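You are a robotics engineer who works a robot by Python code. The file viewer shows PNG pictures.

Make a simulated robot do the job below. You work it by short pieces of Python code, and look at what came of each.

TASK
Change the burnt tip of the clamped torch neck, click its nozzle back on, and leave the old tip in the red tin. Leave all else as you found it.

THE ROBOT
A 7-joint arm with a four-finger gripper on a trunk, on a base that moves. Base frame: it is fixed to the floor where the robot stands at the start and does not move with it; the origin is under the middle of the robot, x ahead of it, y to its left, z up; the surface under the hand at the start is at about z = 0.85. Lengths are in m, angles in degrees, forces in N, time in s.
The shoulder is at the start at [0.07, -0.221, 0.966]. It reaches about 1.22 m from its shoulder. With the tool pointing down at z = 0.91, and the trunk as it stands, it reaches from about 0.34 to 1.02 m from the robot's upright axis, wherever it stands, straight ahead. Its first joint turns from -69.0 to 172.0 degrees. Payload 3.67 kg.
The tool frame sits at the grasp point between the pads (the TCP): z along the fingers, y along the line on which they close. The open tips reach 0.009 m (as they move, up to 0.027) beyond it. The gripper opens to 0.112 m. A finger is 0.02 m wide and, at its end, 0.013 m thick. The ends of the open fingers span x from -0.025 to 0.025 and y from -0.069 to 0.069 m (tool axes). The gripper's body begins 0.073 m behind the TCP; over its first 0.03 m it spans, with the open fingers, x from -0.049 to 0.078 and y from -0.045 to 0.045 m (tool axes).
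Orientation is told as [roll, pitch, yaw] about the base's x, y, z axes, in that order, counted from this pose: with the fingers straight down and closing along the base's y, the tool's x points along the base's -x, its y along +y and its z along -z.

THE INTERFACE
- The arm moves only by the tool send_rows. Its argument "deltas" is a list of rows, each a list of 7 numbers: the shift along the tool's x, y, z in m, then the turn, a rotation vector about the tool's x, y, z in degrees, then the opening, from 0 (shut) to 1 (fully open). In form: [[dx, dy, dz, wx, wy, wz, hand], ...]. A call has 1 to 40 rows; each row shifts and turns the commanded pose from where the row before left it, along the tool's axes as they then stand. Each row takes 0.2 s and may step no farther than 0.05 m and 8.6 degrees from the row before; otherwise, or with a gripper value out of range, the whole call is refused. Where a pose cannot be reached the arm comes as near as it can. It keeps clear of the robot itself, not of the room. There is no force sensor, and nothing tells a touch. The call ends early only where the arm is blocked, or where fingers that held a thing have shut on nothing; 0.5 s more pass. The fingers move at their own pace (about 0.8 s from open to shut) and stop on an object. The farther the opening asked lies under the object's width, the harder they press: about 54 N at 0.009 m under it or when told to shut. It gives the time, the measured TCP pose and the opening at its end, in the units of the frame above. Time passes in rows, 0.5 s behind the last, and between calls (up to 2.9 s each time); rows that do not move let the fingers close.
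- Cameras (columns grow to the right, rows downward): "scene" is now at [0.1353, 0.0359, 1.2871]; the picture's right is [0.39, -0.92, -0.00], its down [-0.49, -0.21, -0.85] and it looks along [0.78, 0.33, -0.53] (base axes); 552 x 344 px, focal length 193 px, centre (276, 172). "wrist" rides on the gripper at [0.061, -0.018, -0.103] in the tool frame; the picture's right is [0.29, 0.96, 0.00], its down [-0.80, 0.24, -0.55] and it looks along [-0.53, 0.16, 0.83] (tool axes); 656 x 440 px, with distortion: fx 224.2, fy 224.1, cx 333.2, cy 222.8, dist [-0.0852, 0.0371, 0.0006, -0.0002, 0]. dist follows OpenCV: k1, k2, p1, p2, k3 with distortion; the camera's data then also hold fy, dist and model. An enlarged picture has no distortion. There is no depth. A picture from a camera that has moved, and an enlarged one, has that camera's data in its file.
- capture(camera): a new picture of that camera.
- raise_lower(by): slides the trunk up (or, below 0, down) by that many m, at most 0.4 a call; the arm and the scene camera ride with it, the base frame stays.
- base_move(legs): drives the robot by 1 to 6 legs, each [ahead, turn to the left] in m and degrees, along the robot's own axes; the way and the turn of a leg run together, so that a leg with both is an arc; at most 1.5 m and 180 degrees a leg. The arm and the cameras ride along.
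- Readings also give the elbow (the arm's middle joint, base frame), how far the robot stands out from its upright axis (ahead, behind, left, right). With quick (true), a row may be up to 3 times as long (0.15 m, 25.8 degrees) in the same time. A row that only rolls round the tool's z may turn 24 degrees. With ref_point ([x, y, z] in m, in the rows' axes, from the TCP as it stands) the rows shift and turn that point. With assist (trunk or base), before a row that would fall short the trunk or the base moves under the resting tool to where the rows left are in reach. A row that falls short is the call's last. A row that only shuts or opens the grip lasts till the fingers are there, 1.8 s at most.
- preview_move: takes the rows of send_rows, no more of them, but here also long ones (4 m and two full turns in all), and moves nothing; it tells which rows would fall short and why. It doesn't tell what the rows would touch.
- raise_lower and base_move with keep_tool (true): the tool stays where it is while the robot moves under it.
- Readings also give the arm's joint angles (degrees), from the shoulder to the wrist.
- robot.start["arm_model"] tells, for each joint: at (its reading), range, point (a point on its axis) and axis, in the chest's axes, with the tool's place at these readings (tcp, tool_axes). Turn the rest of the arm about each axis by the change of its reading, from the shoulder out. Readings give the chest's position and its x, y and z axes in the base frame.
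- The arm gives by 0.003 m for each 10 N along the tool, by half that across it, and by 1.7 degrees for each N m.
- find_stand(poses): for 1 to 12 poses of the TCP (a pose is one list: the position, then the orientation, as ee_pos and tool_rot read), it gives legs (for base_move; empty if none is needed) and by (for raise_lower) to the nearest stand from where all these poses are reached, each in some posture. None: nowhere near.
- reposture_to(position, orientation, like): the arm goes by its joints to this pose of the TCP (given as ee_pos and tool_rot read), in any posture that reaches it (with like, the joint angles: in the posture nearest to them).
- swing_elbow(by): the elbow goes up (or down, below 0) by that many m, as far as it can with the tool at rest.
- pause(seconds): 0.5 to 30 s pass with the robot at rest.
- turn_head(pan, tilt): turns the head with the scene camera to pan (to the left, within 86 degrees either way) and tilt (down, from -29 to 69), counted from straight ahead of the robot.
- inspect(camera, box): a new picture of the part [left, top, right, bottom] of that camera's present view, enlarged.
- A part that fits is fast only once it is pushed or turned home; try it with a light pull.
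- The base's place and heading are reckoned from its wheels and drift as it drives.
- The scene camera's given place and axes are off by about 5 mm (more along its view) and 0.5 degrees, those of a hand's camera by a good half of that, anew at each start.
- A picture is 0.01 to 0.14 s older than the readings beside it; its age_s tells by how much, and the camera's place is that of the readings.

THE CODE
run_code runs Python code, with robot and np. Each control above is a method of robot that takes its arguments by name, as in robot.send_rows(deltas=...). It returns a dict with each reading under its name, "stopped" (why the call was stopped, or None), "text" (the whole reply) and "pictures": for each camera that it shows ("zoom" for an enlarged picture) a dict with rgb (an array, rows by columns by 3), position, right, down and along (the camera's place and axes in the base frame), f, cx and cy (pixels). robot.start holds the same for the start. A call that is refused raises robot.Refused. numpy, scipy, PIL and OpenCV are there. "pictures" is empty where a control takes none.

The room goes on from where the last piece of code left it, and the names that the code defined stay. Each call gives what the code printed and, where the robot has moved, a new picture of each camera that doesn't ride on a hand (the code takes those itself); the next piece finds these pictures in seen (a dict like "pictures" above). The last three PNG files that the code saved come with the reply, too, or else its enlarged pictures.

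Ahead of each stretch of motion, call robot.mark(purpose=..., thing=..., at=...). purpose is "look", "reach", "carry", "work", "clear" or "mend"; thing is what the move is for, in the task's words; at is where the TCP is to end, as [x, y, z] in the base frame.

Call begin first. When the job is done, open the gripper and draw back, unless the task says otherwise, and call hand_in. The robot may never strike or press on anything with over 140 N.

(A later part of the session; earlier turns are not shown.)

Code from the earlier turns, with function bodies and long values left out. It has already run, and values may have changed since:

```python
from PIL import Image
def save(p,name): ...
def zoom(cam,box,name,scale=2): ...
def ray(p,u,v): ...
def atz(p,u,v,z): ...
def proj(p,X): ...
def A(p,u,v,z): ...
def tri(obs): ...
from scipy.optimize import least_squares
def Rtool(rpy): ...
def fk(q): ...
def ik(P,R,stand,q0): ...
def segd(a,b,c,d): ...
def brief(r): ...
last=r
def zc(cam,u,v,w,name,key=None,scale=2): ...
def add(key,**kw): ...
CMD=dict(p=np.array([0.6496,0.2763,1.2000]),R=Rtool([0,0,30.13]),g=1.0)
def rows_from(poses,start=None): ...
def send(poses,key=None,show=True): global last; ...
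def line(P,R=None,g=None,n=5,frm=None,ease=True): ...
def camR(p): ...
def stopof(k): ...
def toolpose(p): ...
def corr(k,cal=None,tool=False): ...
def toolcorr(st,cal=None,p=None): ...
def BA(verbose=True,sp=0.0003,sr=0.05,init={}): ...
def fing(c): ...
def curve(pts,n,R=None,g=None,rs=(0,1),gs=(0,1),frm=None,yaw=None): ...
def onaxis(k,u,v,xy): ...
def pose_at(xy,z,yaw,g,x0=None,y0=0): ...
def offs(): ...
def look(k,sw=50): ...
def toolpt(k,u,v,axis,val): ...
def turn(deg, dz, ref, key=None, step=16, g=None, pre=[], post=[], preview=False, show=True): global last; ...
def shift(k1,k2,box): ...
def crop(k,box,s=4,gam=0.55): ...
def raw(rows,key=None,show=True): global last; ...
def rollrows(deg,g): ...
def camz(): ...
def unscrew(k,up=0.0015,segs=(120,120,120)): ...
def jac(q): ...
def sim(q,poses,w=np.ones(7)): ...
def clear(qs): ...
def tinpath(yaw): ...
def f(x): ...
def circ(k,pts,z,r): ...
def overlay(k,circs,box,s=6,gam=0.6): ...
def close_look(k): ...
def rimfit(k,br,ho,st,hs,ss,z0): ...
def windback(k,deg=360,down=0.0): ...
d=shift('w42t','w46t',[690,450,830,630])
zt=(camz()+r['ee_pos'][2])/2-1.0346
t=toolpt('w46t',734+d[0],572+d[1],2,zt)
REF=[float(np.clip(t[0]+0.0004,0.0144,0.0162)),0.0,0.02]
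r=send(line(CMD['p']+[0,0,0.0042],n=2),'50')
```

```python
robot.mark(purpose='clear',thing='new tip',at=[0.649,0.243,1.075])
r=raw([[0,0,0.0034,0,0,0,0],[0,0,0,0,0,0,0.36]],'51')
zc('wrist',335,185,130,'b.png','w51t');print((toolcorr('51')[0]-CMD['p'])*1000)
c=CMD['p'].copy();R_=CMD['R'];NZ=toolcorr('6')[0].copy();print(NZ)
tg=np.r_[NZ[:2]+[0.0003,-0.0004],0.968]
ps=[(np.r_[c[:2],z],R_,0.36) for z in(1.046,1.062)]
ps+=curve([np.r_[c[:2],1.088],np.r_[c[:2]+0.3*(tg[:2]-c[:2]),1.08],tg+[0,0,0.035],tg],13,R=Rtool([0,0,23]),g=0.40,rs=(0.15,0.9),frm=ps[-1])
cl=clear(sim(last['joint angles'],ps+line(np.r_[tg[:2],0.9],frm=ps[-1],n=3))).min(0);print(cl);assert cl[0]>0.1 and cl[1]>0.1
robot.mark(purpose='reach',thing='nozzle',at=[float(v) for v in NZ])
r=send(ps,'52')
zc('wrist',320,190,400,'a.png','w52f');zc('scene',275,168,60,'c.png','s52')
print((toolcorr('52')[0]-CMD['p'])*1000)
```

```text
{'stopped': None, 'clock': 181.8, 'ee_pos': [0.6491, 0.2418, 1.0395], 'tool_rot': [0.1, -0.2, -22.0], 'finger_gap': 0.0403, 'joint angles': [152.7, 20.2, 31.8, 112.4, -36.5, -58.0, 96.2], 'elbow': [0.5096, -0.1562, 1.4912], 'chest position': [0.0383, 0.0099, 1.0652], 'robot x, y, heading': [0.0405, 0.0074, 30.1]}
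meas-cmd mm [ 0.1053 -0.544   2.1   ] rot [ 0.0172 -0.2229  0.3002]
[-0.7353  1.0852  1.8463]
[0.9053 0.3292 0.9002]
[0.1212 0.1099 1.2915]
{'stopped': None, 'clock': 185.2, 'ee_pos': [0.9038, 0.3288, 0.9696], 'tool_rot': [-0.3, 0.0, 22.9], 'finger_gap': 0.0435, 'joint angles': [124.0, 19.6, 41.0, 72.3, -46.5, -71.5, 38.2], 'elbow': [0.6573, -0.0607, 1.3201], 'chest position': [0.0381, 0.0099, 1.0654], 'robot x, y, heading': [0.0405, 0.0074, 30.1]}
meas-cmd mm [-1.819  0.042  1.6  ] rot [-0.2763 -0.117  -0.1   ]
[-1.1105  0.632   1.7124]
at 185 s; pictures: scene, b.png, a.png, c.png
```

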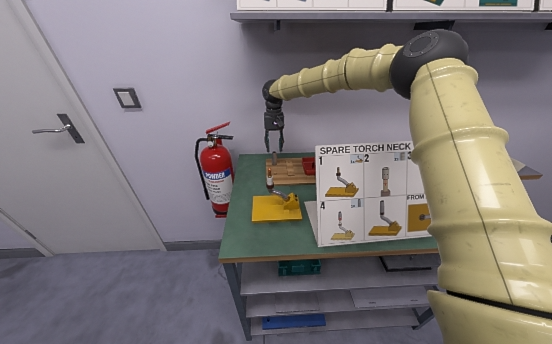

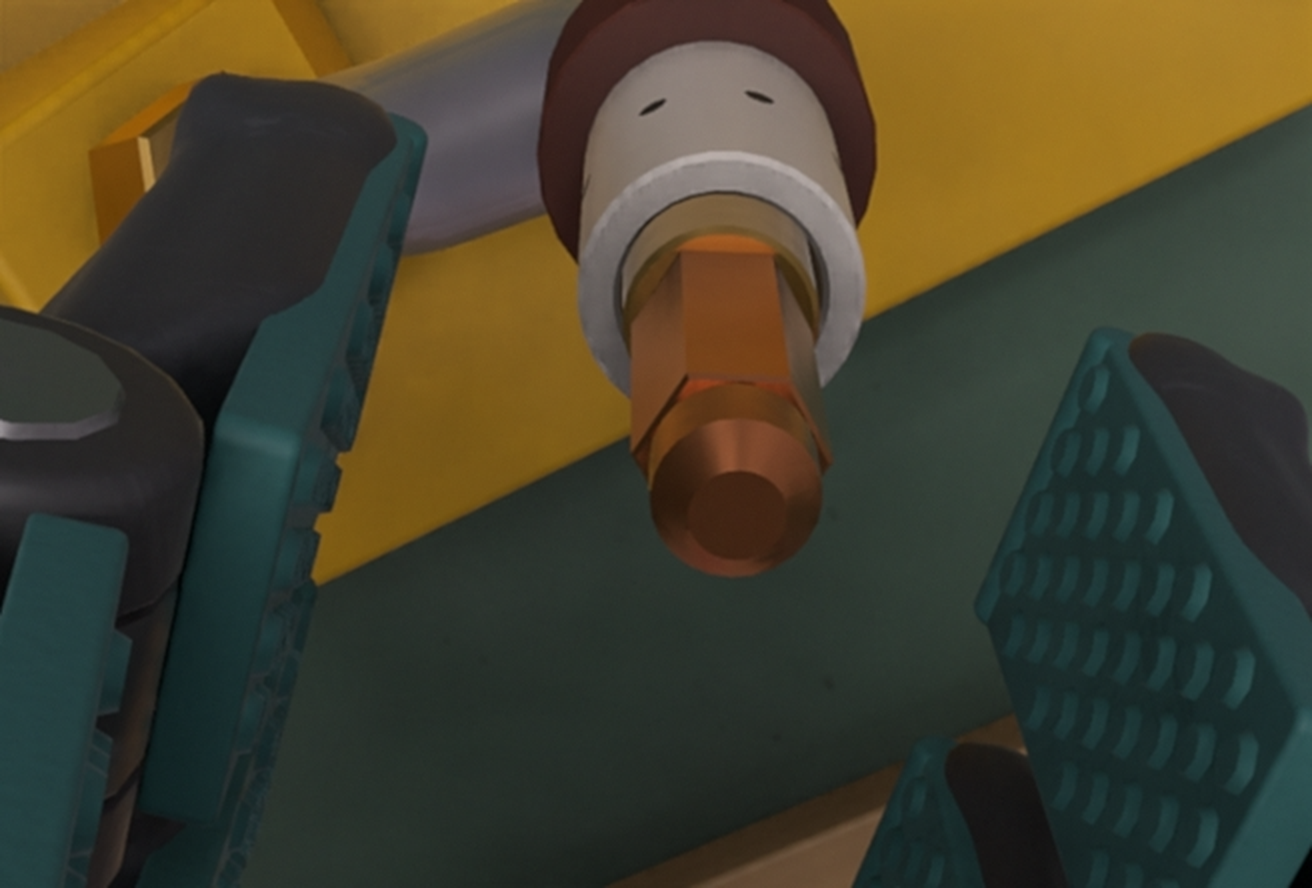

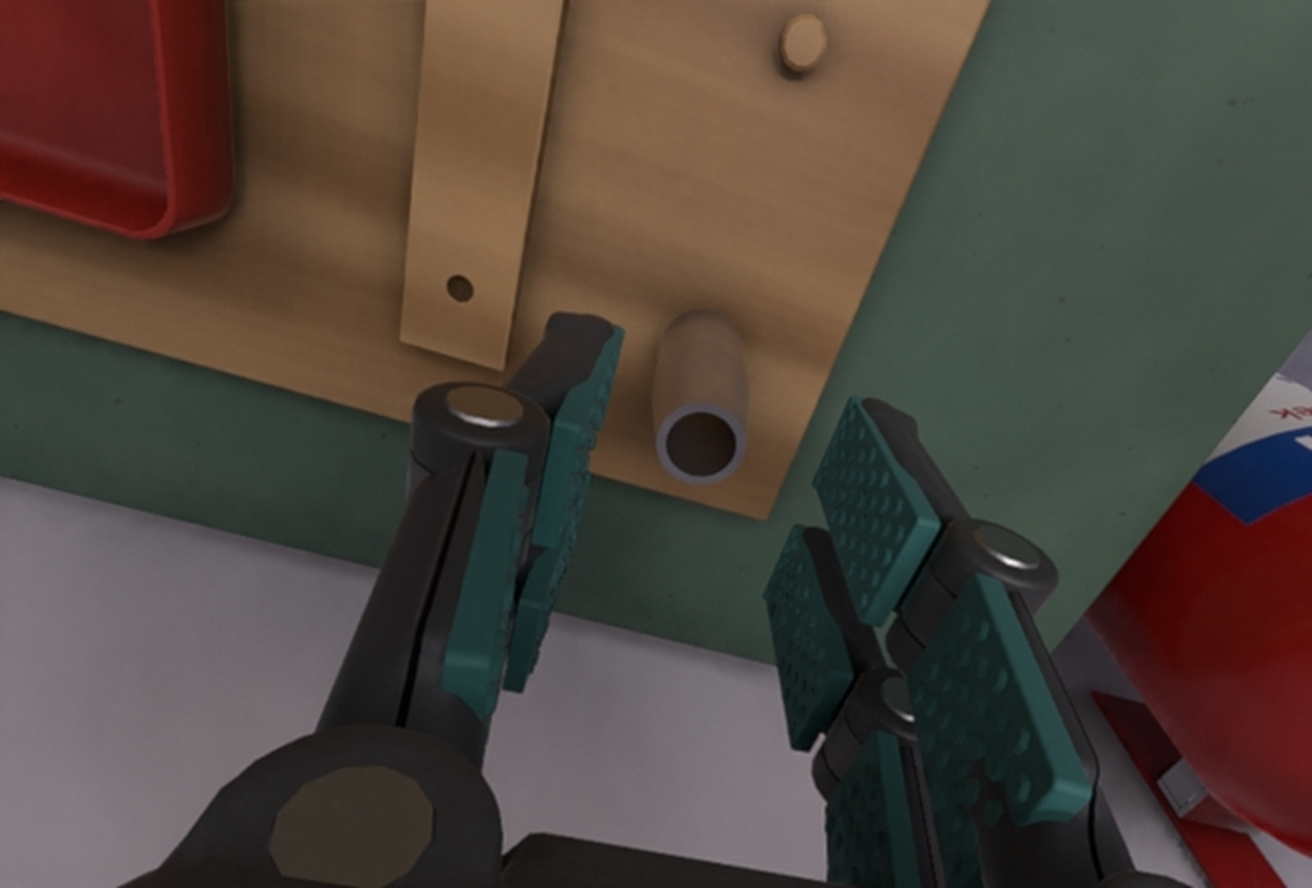

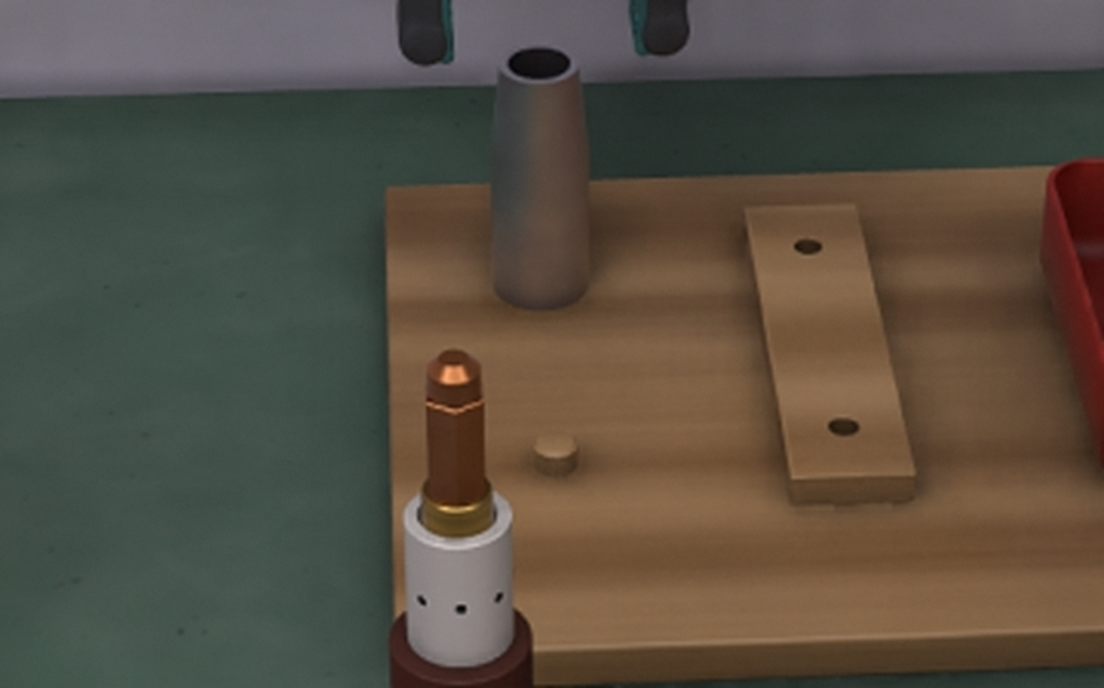

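```python
CMD['p']=CMD['p']+np.array([-0.0010,0.0004,0.0017])
t=toolpt('w52f',701,444,2,0.0405);print(t)
tg=CMD['p']+CMD['R']@np.array([t[0]-0.0003,t[1],0]);tg[2]=0.9003;print(tg)
ps=line(tg,None,0.33,n=5);ps+=[(ps[-1][0],ps[-1][1],0.1)]
r=send(ps,'53')
zc('wrist',320,190,400,'a.png','w53f');zc('scene',275,165,60,'c.png','s53')
print((toolcorr('53')[0]-CMD['p'])*1000)
```

```text
[-0.0001 -0.      0.0405]
[0.905  0.3293 0.9003]
{'stopped': None, 'clock': 186.9, 'ee_pos': [0.9047, 0.3301, 0.9003], 'tool_rot': [0.4, 0.0, 22.8], 'finger_gap': 0.0231, 'joint angles': [120.2, 19.8, 40.0, 73.8, -48.2, -66.3, 39.2], 'elbow': [0.6698, -0.0587, 1.2932], 'chest position': [0.0392, 0.0105, 1.0664], 'robot x, y, heading': [0.0405, 0.0074, 30.1]}
meas-cmd mm [-0.306   0.8131  0.    ] rot [ 0.3685  0.1556 -0.2   ]
[-0.8099  0.8401 -0.6279]
at 187 s; pictures: scene, a.png, c.png
```

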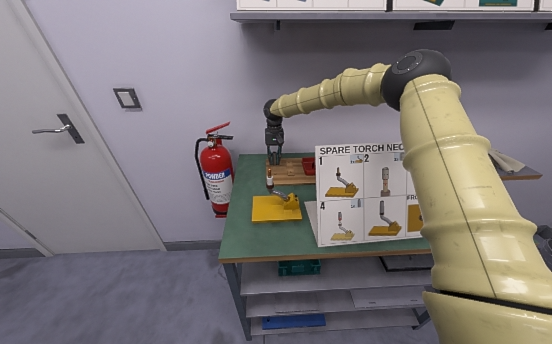

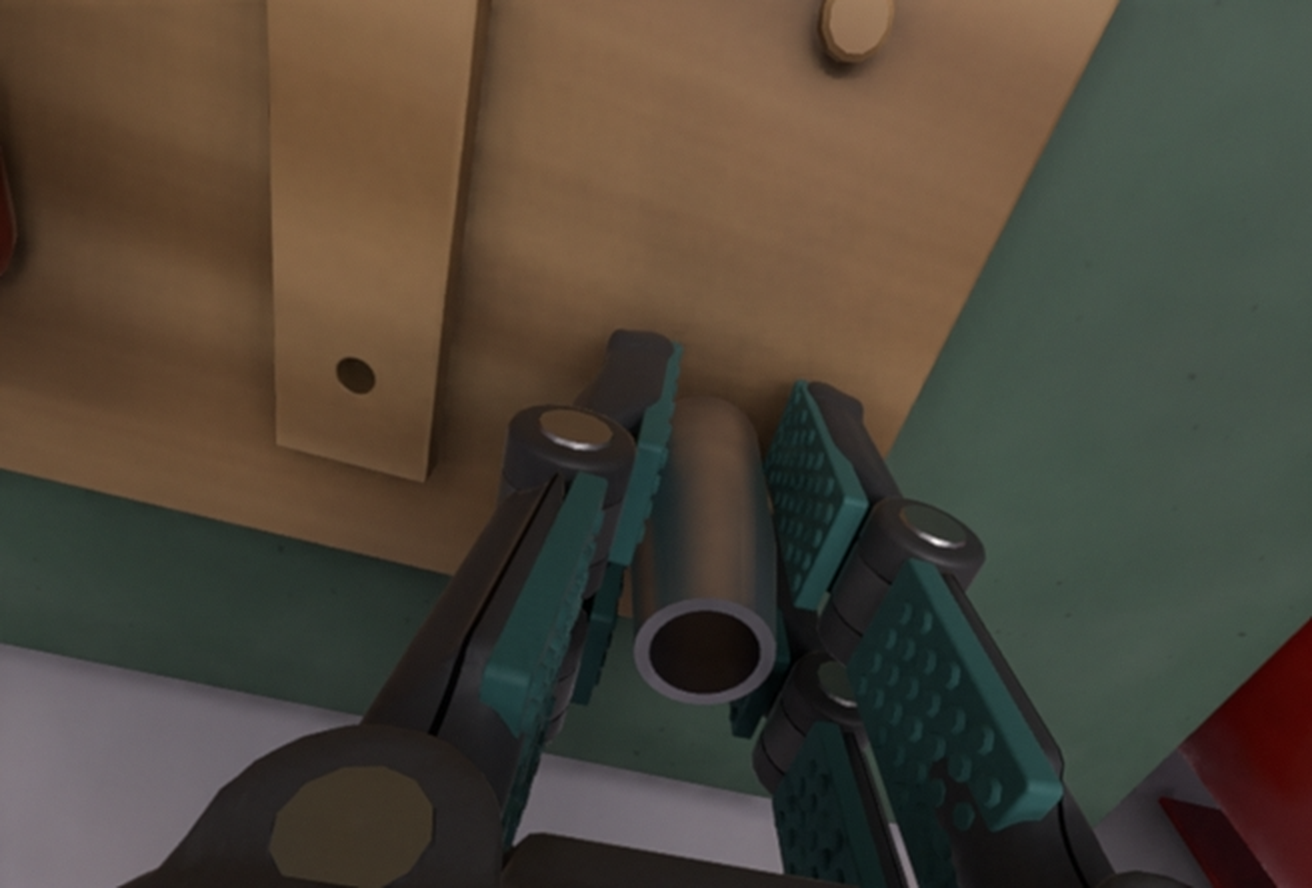

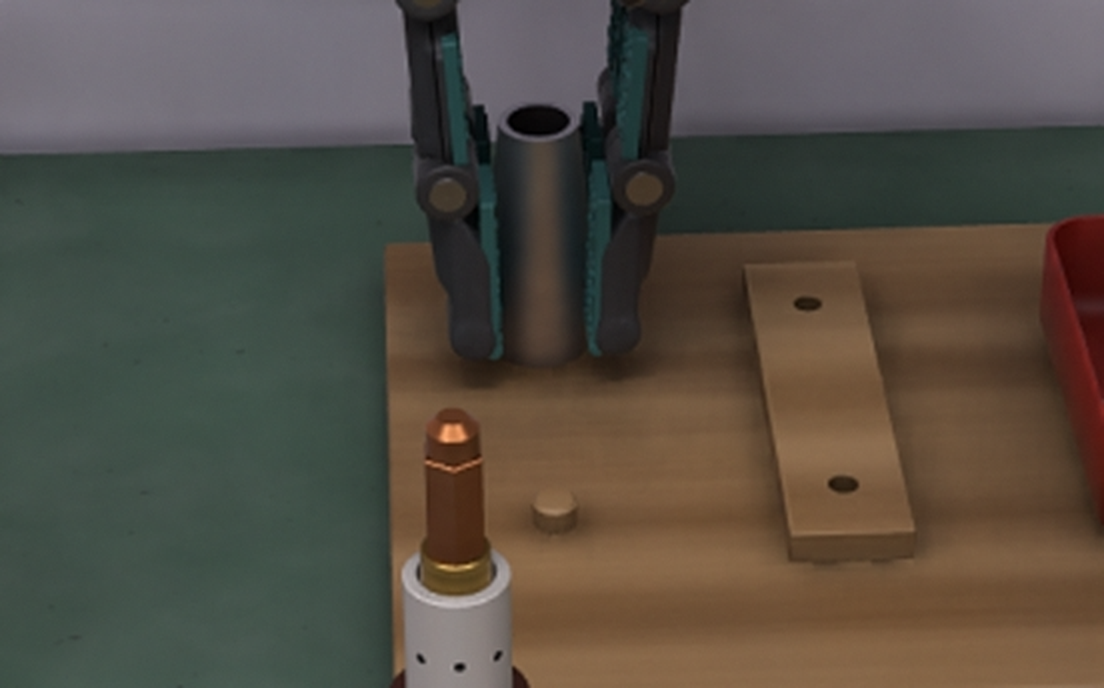

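```python
P3=toolcorr('3')[0];print(P3)
txy=P3[:2]+[0.0008,-0.0003]
robot.mark(purpose='carry',thing='nozzle',at=[float(P3[0]),float(P3[1]),1.013])
c=CMD['p'].copy();R_=CMD['R']
ps=[(c+[0,0,dz],R_,0.1) for dz in(0.005,0.018)]
ps+=curve([c+[0,0,0.07],np.r_[txy+0.3*(c[:2]-txy),1.093],np.r_[txy,1.10],np.r_[txy,1.085]],14,frm=ps[-1])
ps+=[(np.r_[txy,z],R_,0.1) for z in(1.078,1.069,1.060,1.054,1.051)]
cl=clear(sim(last['joint angles'],ps)).min(0);print(cl);assert cl[0]>0.1 and cl[1]>0.1
r=send(ps,'54')
zc('wrist',335,175,80,'a.png','w54z');zc('scene',270,172,50,'c.png','s54');zc('wrist',345,240,280,'b.png','w54f')
print((toolcorr('54')[0]-CMD['p'])*1000)
```

```text
[0.6334 0.2485 1.0124]
[0.1307 0.1156 1.2934]
{'stopped': None, 'clock': 191.5, 'ee_pos': [0.6345, 0.247, 1.0516], 'tool_rot': [0.4, 0.0, 22.8], 'finger_gap': 0.0231, 'joint angles': [147.9, 26.8, 41.8, 112.8, -44.7, -64.7, 60.1], 'elbow': [0.5569, -0.1913, 1.4527], 'chest position': [0.0394, 0.0103, 1.066], 'robot x, y, heading': [0.0405, 0.0074, 30.1]}
meas-cmd mm [ 0.2533 -1.1736  0.6   ] rot [ 0.3685  0.1556 -0.2   ]
[ 0.8233 -0.5342  0.7851]
at 192 s; pictures: scene, a.png, c.png, b.png
```

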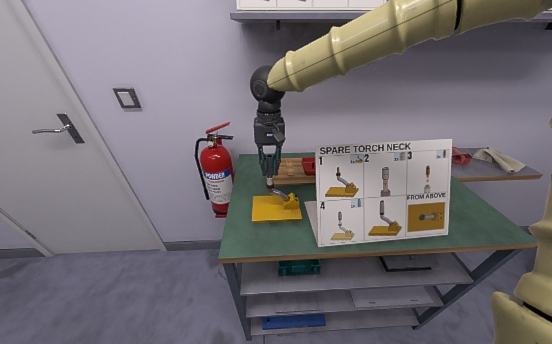

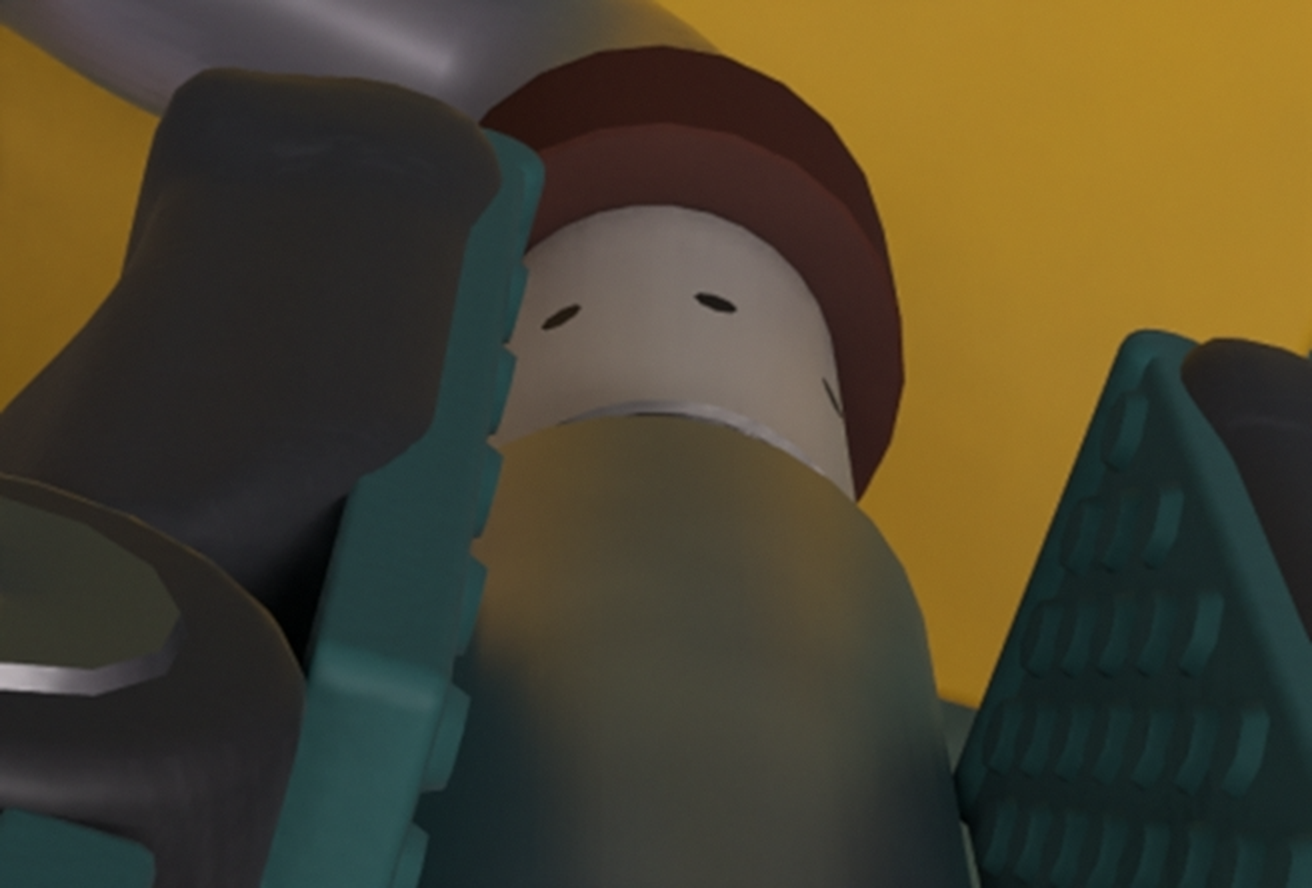

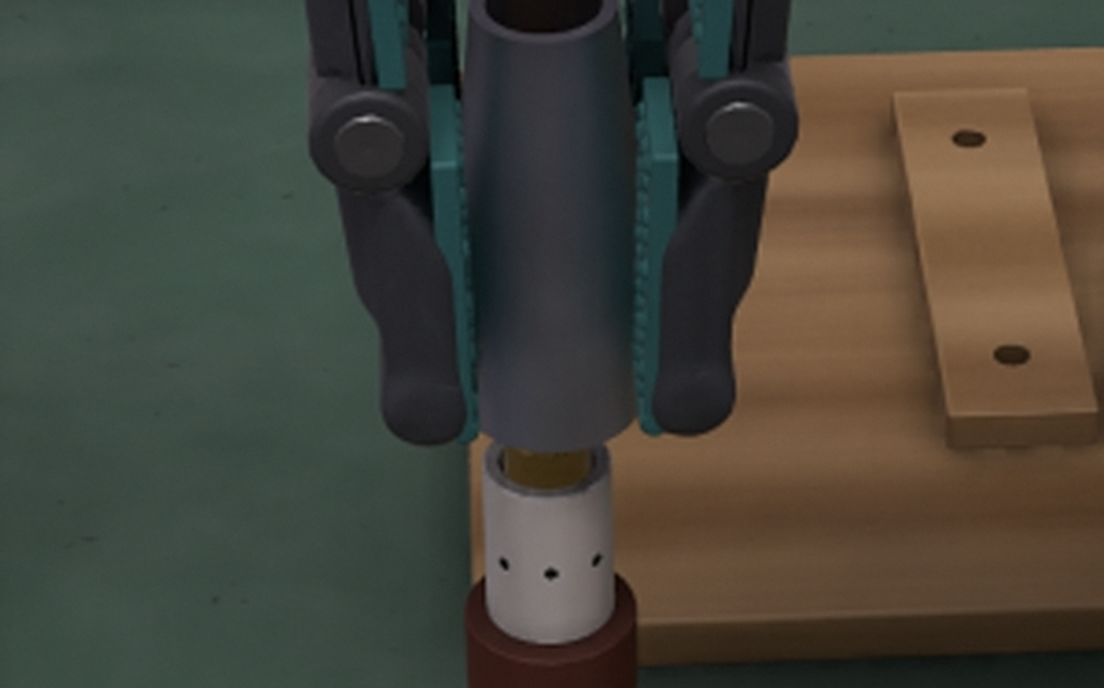

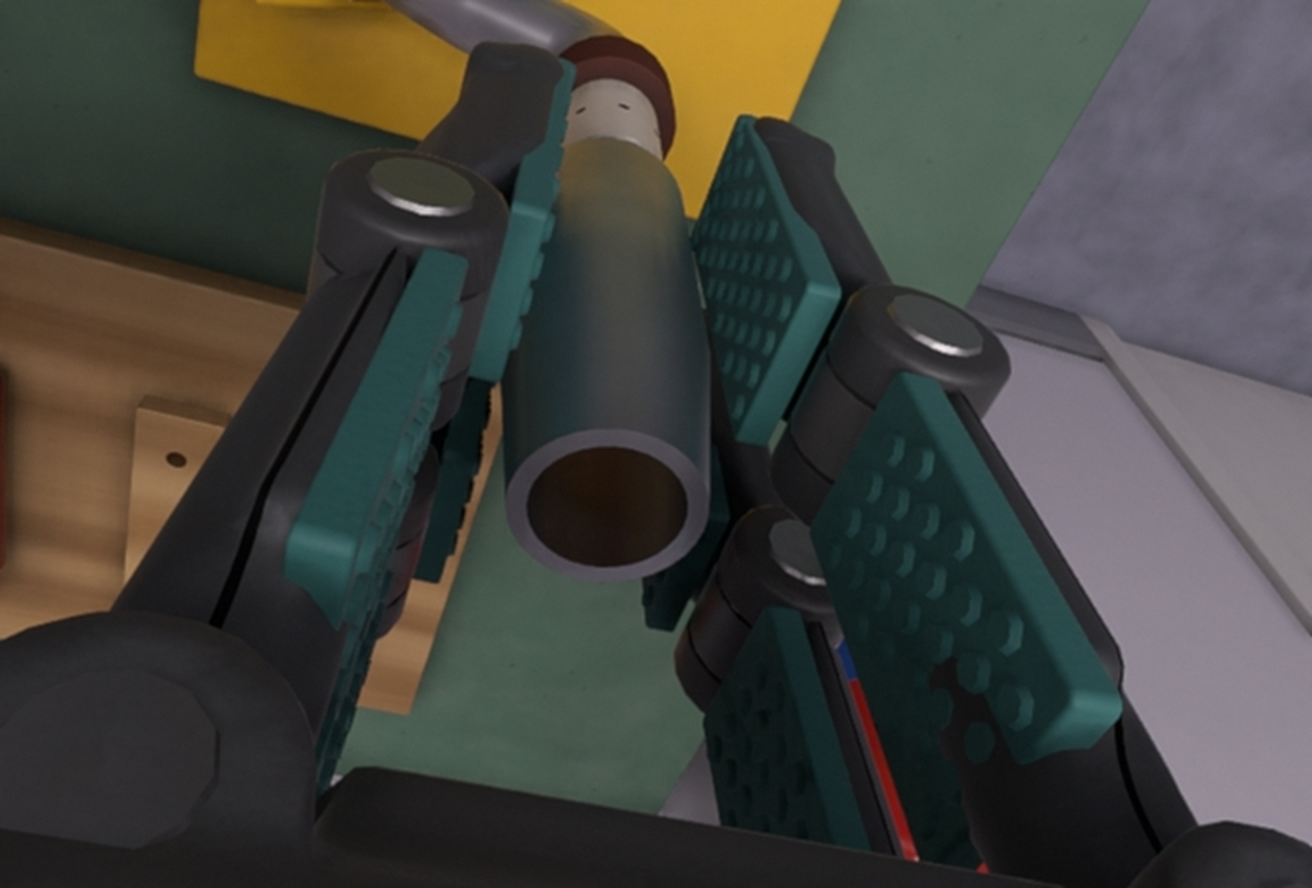

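```python
qs=corr('s54',tool=True)
nz=[(498,445),(560,423),(655,414),(740,429),(822,475),(870,517),(912,585)]
df=[(570,417),(615,404),(665,400),(730,410),(790,440)]
def f(x):
    A_,B_,o=x[:3],x[3:6],x[6:8]
    res=[(np.linalg.norm((toolpt('w54z',u,v,2,A_[2])-A_)[:2])-x[8])/7e-5 for u,v in nz]
    res+=[(np.linalg.norm((toolpt('w54z',u,v,2,B_[2])-B_)[:2])-0.0093)/7e-5 for u,v in df]
    res+=list((proj(qs,A_+[x[8],0,0])*2+o*1e4-[558,451])/1.)+list((proj(qs,B_+[.0093,0,0])*2+o*1e4-[547.5,498])/1.)
    res+=[(A_[2]-0.039)/5e-4,(x[8]-0.0117)/2e-4];return res
s=least_squares(f,[0,0,.039,0,0,.05,0,0,.0117],x_scale=1e-3);print(s.x*1000,s.cost,(s.x[3:6]-s.x[:3])*1000)
print('collar',circ('w54z',[(545,152),(600,128),(670,123),(750,137),(820,183),(880,252),(902,320)],0.0782,0.0126))
```

```text
[-0.21    0.082  38.6657 -0.6141  1.2693 49.5306  0.0805  0.4112 12.1614] 8.404007972027253 [-0.4041  1.1874 10.8649]
collar (array([20.3736,  4.7009]), array([ 4.2707,  1.2851, -1.7733, -4.0197, -3.0283,  0.5893,  4.3074]))
at 192 s; pictures: none, as the robot has not moved
```

```python
def circ0(k,pts,z,r):
    X=np.array([toolpt(k,u,v,2,z)[:2] for u,v in pts]);s=least_squares(lambda x:(np.linalg.norm(X-x,axis=1)-r)*1e3,[0.,0],x_scale=1e-3);return s.x*1000,s.fun
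print('collar',circ0('w54z',[(545,152),(600,128),(670,123),(750,137),(820,183),(880,252),(902,320)],0.0782,0.0126))
print('nozzle',circ0('w54z',nz,0.0388,0.0126))
print('dif',circ0('w54z',df+[(853,492)],0.0503,0.0094))
print('collar bottom now',circ0('w54f',[(562,50),(580,39),(608,35),(635,42),(657,60)],0.0782+0.0145,0.0126))
print('collar bottom st3',circ0('w3f',[(570,113),(602,107),(635,114),(660,130),(678,160)],0.039+0.0145,0.0126))
```

```text
collar (array([-0.5 ,  1.44]), array([-0.0561,  0.0944, -0.0207,  0.07  , -0.15  ,  0.0485,  0.027 ]))
nozzle (array([-0.7642,  0.102 ]), array([-0.0075, -0.0139,  0.0017,  0.0623, -0.0631,  0.0166, -0.0022]))
dif (array([-0.8907,  1.6407]), array([ 0.1759,  0.0394, -0.07  , -0.1246, -0.1812,  0.2699]))
collar bottom now (array([-0.8932,  0.9281]), array([ 0.0612,  0.0429, -0.111 , -0.0412,  0.1008]))
collar bottom st3 (array([-1.2918,  0.6112]), array([ 0.1468, -0.0415, -0.1422,  0.0065,  0.118 ]))
at 192 s; pictures: none, as the robot has not moved
```

```python
r=raw([[0,0.0014,0.003,0,0,0,.1],[0,0,0.004,0,0,0,.1],[0,0,0.004,0,0,0,.1],[0,0,0.004,0,0,0,.1],[0,0,0.003,0,0,0,.1]],'55')
z=(camz()+r['ee_pos'][2])/2;print(z-CMD['p'][2])
if not r['stopped'] and z-CMD['p'][2]<0.003:
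    r=send(line(np.r_[CMD['p'][:2],1.0115],n=5),'56')
zc('wrist',345,240,280,'a.png','w56f');zc('scene',270,176,50,'c.png','s56')
print((toolcorr('56')[0]-CMD['p'])*1000)
```

```text
{'stopped': None, 'clock': 192.8, 'ee_pos': [0.6333, 0.2487, 1.0347], 'tool_rot': [0.4, -0.1, 22.8], 'finger_gap': 0.0231, 'joint angles': [147.1, 26.3, 40.9, 113.6, -45.4, -62.7, 60.6], 'elbow': [0.5605, -0.1861, 1.4498], 'chest position': [0.0391, 0.0104, 1.0661], 'robot x, y, heading': [0.0405, 0.0074, 30.1]}
meas-cmd mm [-0.3997 -0.7623  1.7   ] rot [ 0.4074  0.0635 -0.1997]
0.0015019979432504549
{'stopped': None, 'clock': 194.2, 'ee_pos': [0.633, 0.2484, 1.017], 'tool_rot': [0.3, -0.1, 22.8], 'finger_gap': 0.0231, 'joint angles': [146.0, 26.2, 40.5, 114.4, -46.8, -61.1, 61.5], 'elbow': [0.5627, -0.1851, 1.4459], 'chest position': [0.0379, 0.0099, 1.066], 'robot x, y, heading': [0.0405, 0.0074, 30.1]}
meas-cmd mm [-0.6997 -1.0623  5.5   ] rot [ 0.3153  0.0246 -0.1997]
[ 0.6488 -0.7525  5.5901]
at 194 s; pictures: scene, a.png, c.png
```

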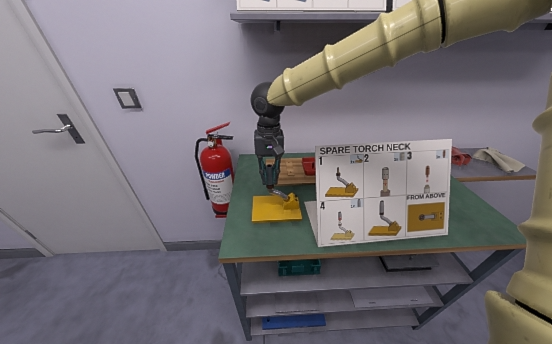

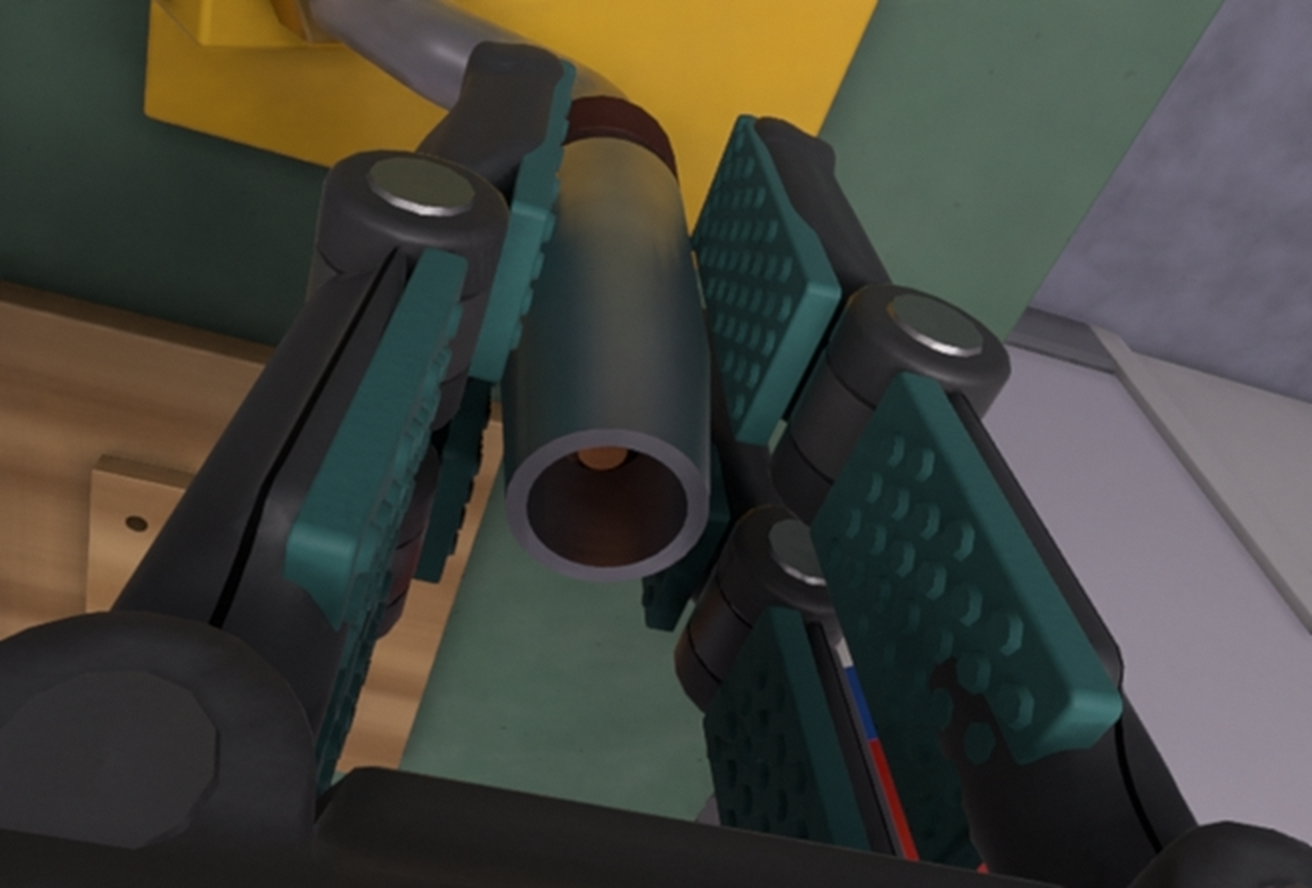

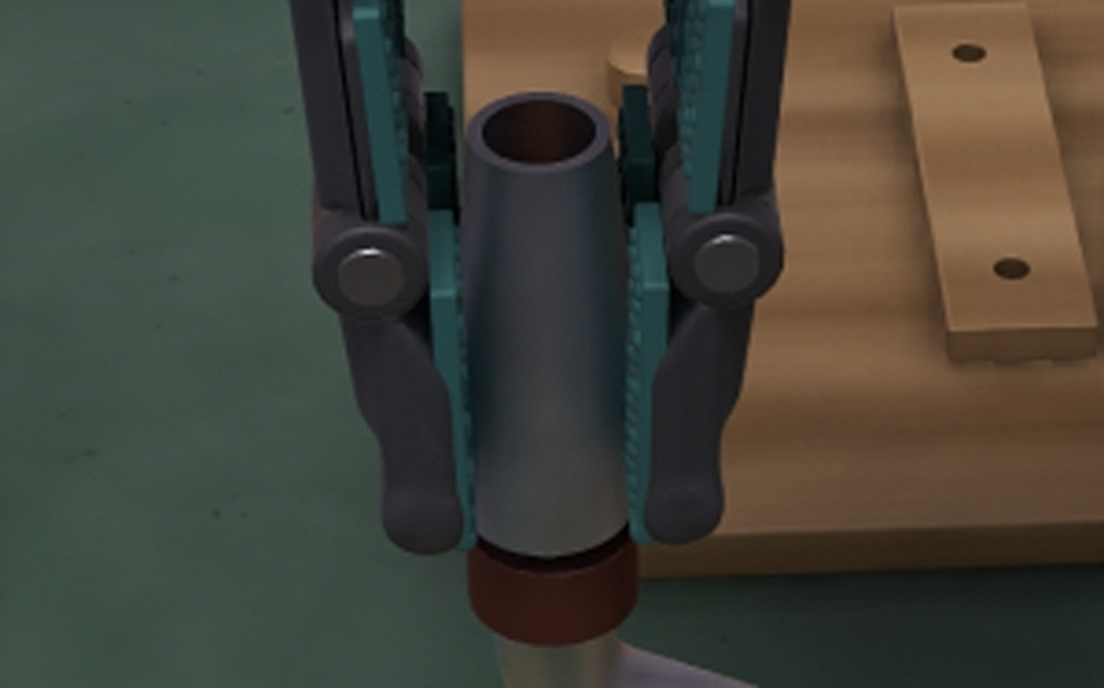

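```python
robot.mark(purpose='work',thing='nozzle',at=[0.6334,0.2485,1.013])
for i in range(3):
    r=raw([[0,0,0.002,0,0,0,.1],[0,0,0.002,0,0,0,.1]],'57')
    z=(camz()+r['ee_pos'][2])/2;print(z,z-CMD['p'][2])
    if r['stopped'] or z<1.0145: break
zc('wrist',345,240,280,'a.png','w57f');zc('scene',270,176,50,'c.png','s57');
```

```text
{'stopped': None, 'clock': 194.9, 'ee_pos': [0.6347, 0.2487, 1.0139], 'tool_rot': [0.3, -0.1, 22.8], 'finger_gap': 0.0231, 'joint angles': [145.8, 26.0, 40.3, 114.5, -46.9, -60.7, 61.6], 'elbow': [0.5649, -0.181, 1.4458], 'chest position': [0.0379, 0.0098, 1.066], 'robot x, y, heading': [0.0405, 0.0074, 30.1]}
meas-cmd mm [ 1.0003 -0.7623  6.4   ] rot [ 0.3153  0.0246 -0.1997]
1.0139487581128845 0.006448758112884478
at 195 s; pictures: scene, a.png, c.png
```

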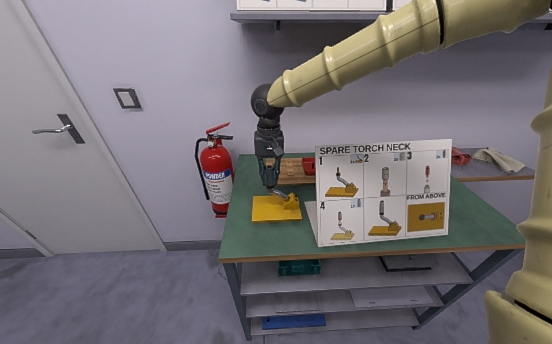

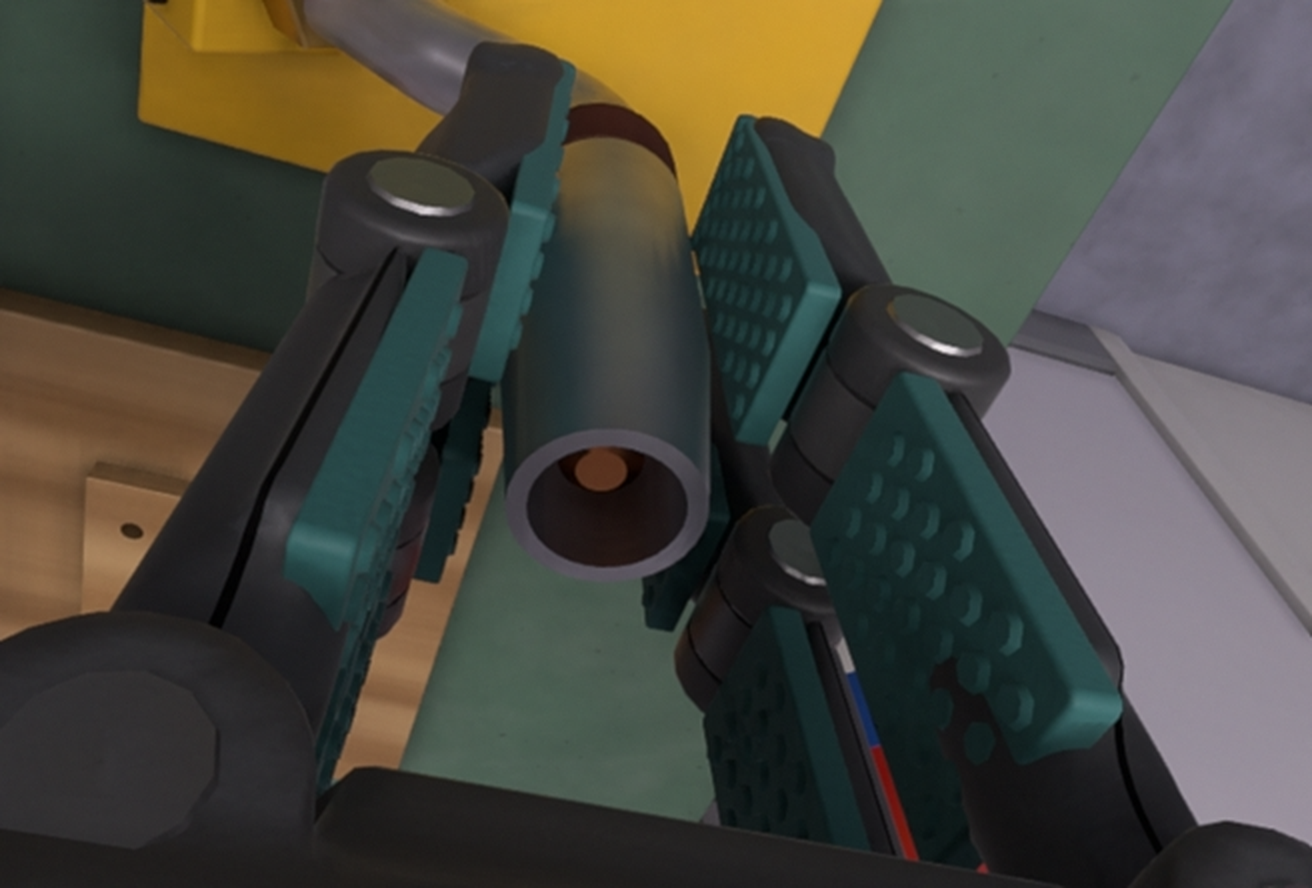

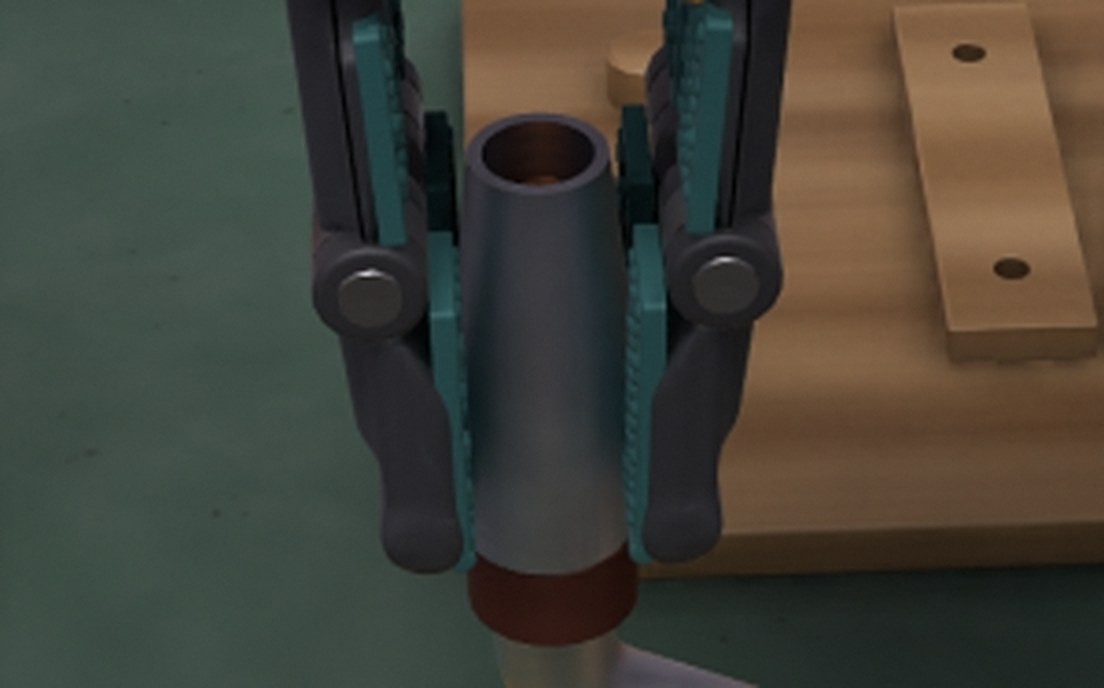

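```python
r=raw([[0,0,-0.003,0,0,0,.1],[0,0,-0.003,0,0,0,.1],[0,0,-0.0013,0,0,0,.1],[0,0,-0.0007,0,0,0,.1]],'58')
z=(camz()+r['ee_pos'][2])/2;print(z,z-CMD['p'][2])
zc('wrist',345,240,280,'a.png','w58f');zc('scene',270,176,50,'c.png','s58')
print(shift('s57','s58',[460,100,620,220]),shift('s57','s58',[460,580,640,680]))
```

```text
{'stopped': None, 'clock': 195.9, 'ee_pos': [0.6348, 0.2487, 1.014], 'tool_rot': [0.3, 0.0, 22.9], 'finger_gap': 0.0231, 'joint angles': [146.0, 26.0, 40.2, 114.5, -46.7, -60.8, 61.4], 'elbow': [0.5648, -0.178, 1.445], 'chest position': [0.0389, 0.0102, 1.0658], 'robot x, y, heading': [0.0405, 0.0074, 30.1]}
meas-cmd mm [ 1.1003 -0.7623 -1.5   ] rot [ 0.2763  0.117  -0.1   ]
1.0138172599196293 -0.0016827400803702819
[ 1.411  -1.9811] [ 1.262 -0.825]
at 196 s; pictures: scene, a.png, c.png
```

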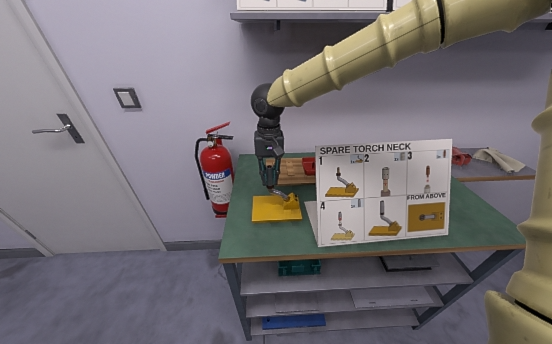

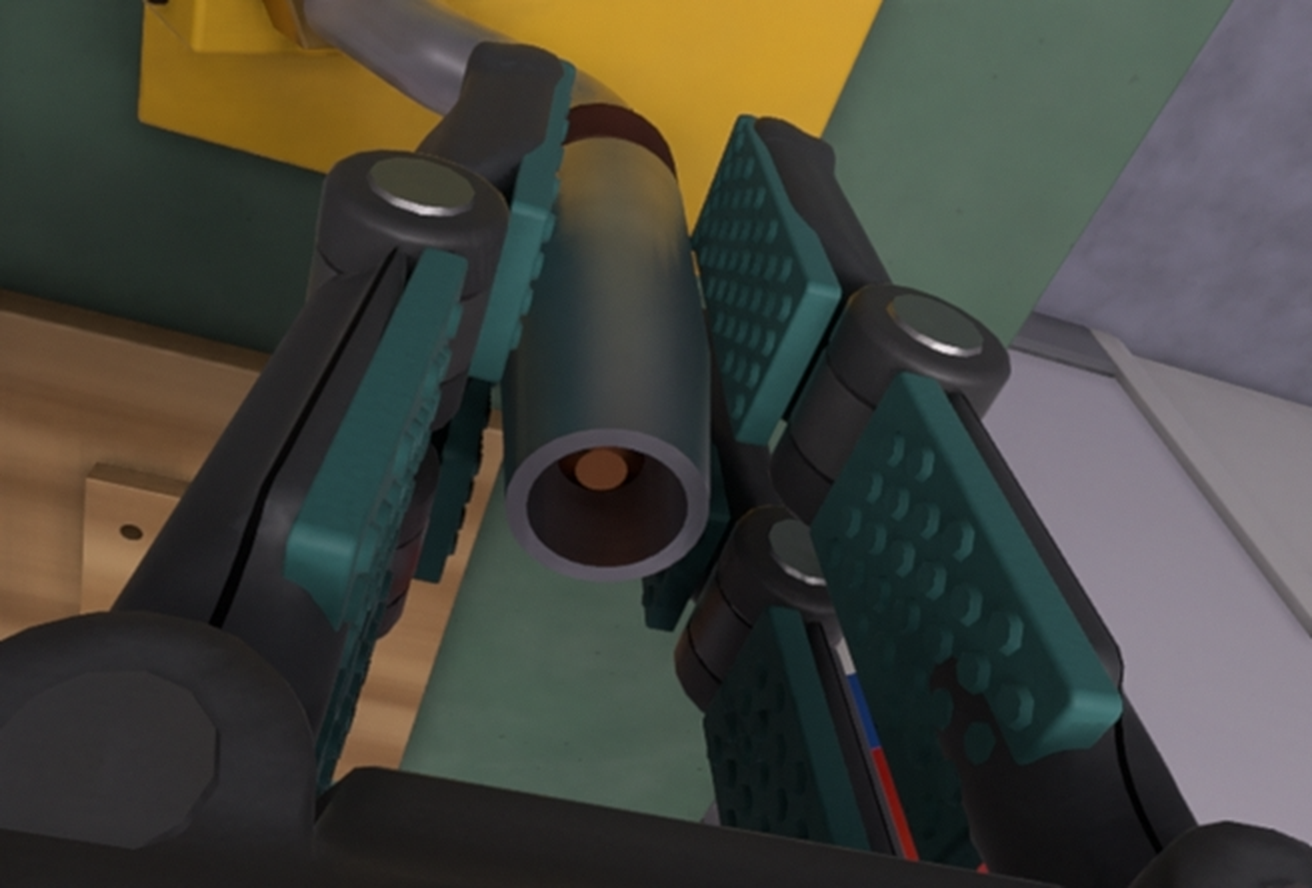

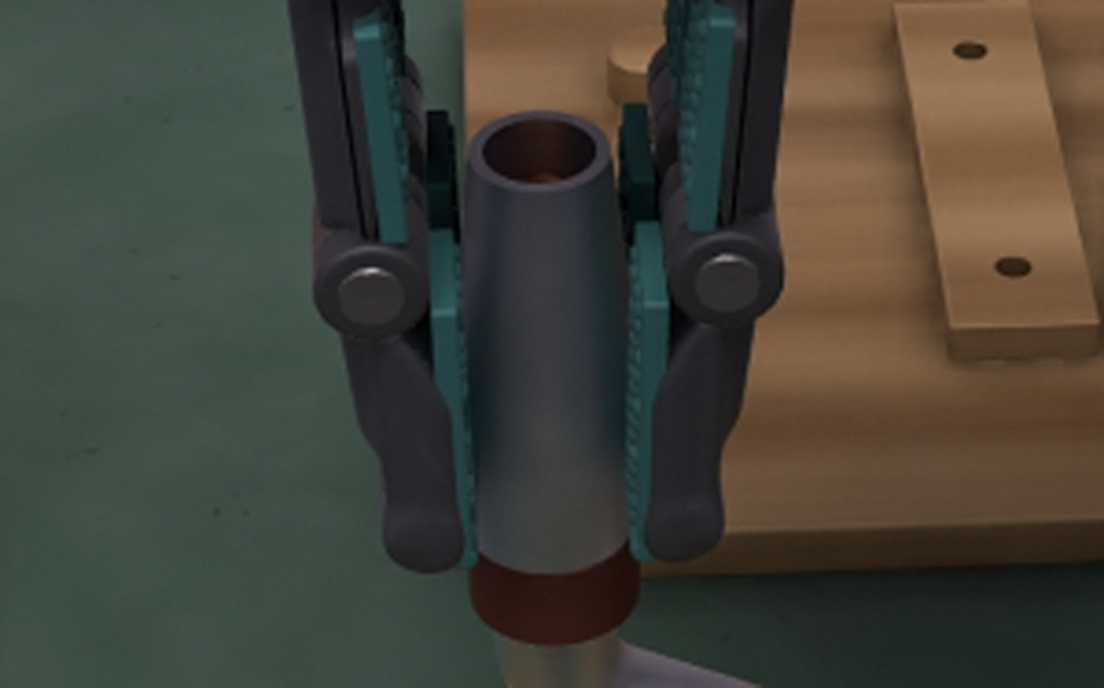

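```python
robot.mark(purpose='clear',thing='nozzle',at=[0.58,0.226,1.19])
c=CMD['p'].copy();R_=CMD['R']
ps=[(c-[0,0,0.0025],R_,0.1),(c-[0,0,0.0025],R_,0.55)]
ps+=curve([c+[0,0,0.08],c+[0,0,0.14],[0.58,0.226,1.19]],9,g=1.0,gs=(0.3,1),frm=ps[-1])
print(robot.preview_move(deltas=rows_from(ps))['text'],clear(sim(last['joint angles'],ps)).min(0))
r=send(ps,'59')
w=robot.capture(camera='wrist')['pictures']['wrist']
Image.fromarray(w['rgb']).resize((1312,880),Image.LANCZOS).save('a.png')
zc('scene',283,189,112,'c.png','s59')
u,v=proj(w,[0.924,0.148,0.88]);zc('wrist',u,v,150,'b.png','w59')
print('nozzle top',shift('s1','s59',[380,100,460,150]),'collar',shift('s1','s59',[380,290,470,350]),'plate',shift('s1','s59',[230,600,330,686]),'card',shift('s1','s59',[880,20,1090,200]),'tin',shift('s1','s59',[725,20,800,220]))
```

```text
every row is in reach [0.1321 0.1511 1.4461]
{'stopped': None, 'clock': 198.8, 'ee_pos': [0.5802, 0.2249, 1.1904], 'tool_rot': [0.1, 0.1, 22.8], 'finger_gap': 0.112, 'joint angles': [158.0, 28.7, 47.1, 110.8, -36.2, -77.1, 59.5], 'elbow': [0.4949, -0.2424, 1.4896], 'chest position': [0.0382, 0.0098, 1.0653], 'robot x, y, heading': [0.0405, 0.0074, 30.1]}
meas-cmd mm [ 0.2 -1.1  0.4] rot [ 0.0532  0.131  -0.2001]
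nozzle top [-1.1819 -1.9698] collar [ 0.1708 -1.8433] plate [ 0.172  -2.6279] card [ 0.0825 -1.0839] tin [ 0.1602 -0.3004]
at 199 s; pictures: scene, a.png, c.png, b.png
```

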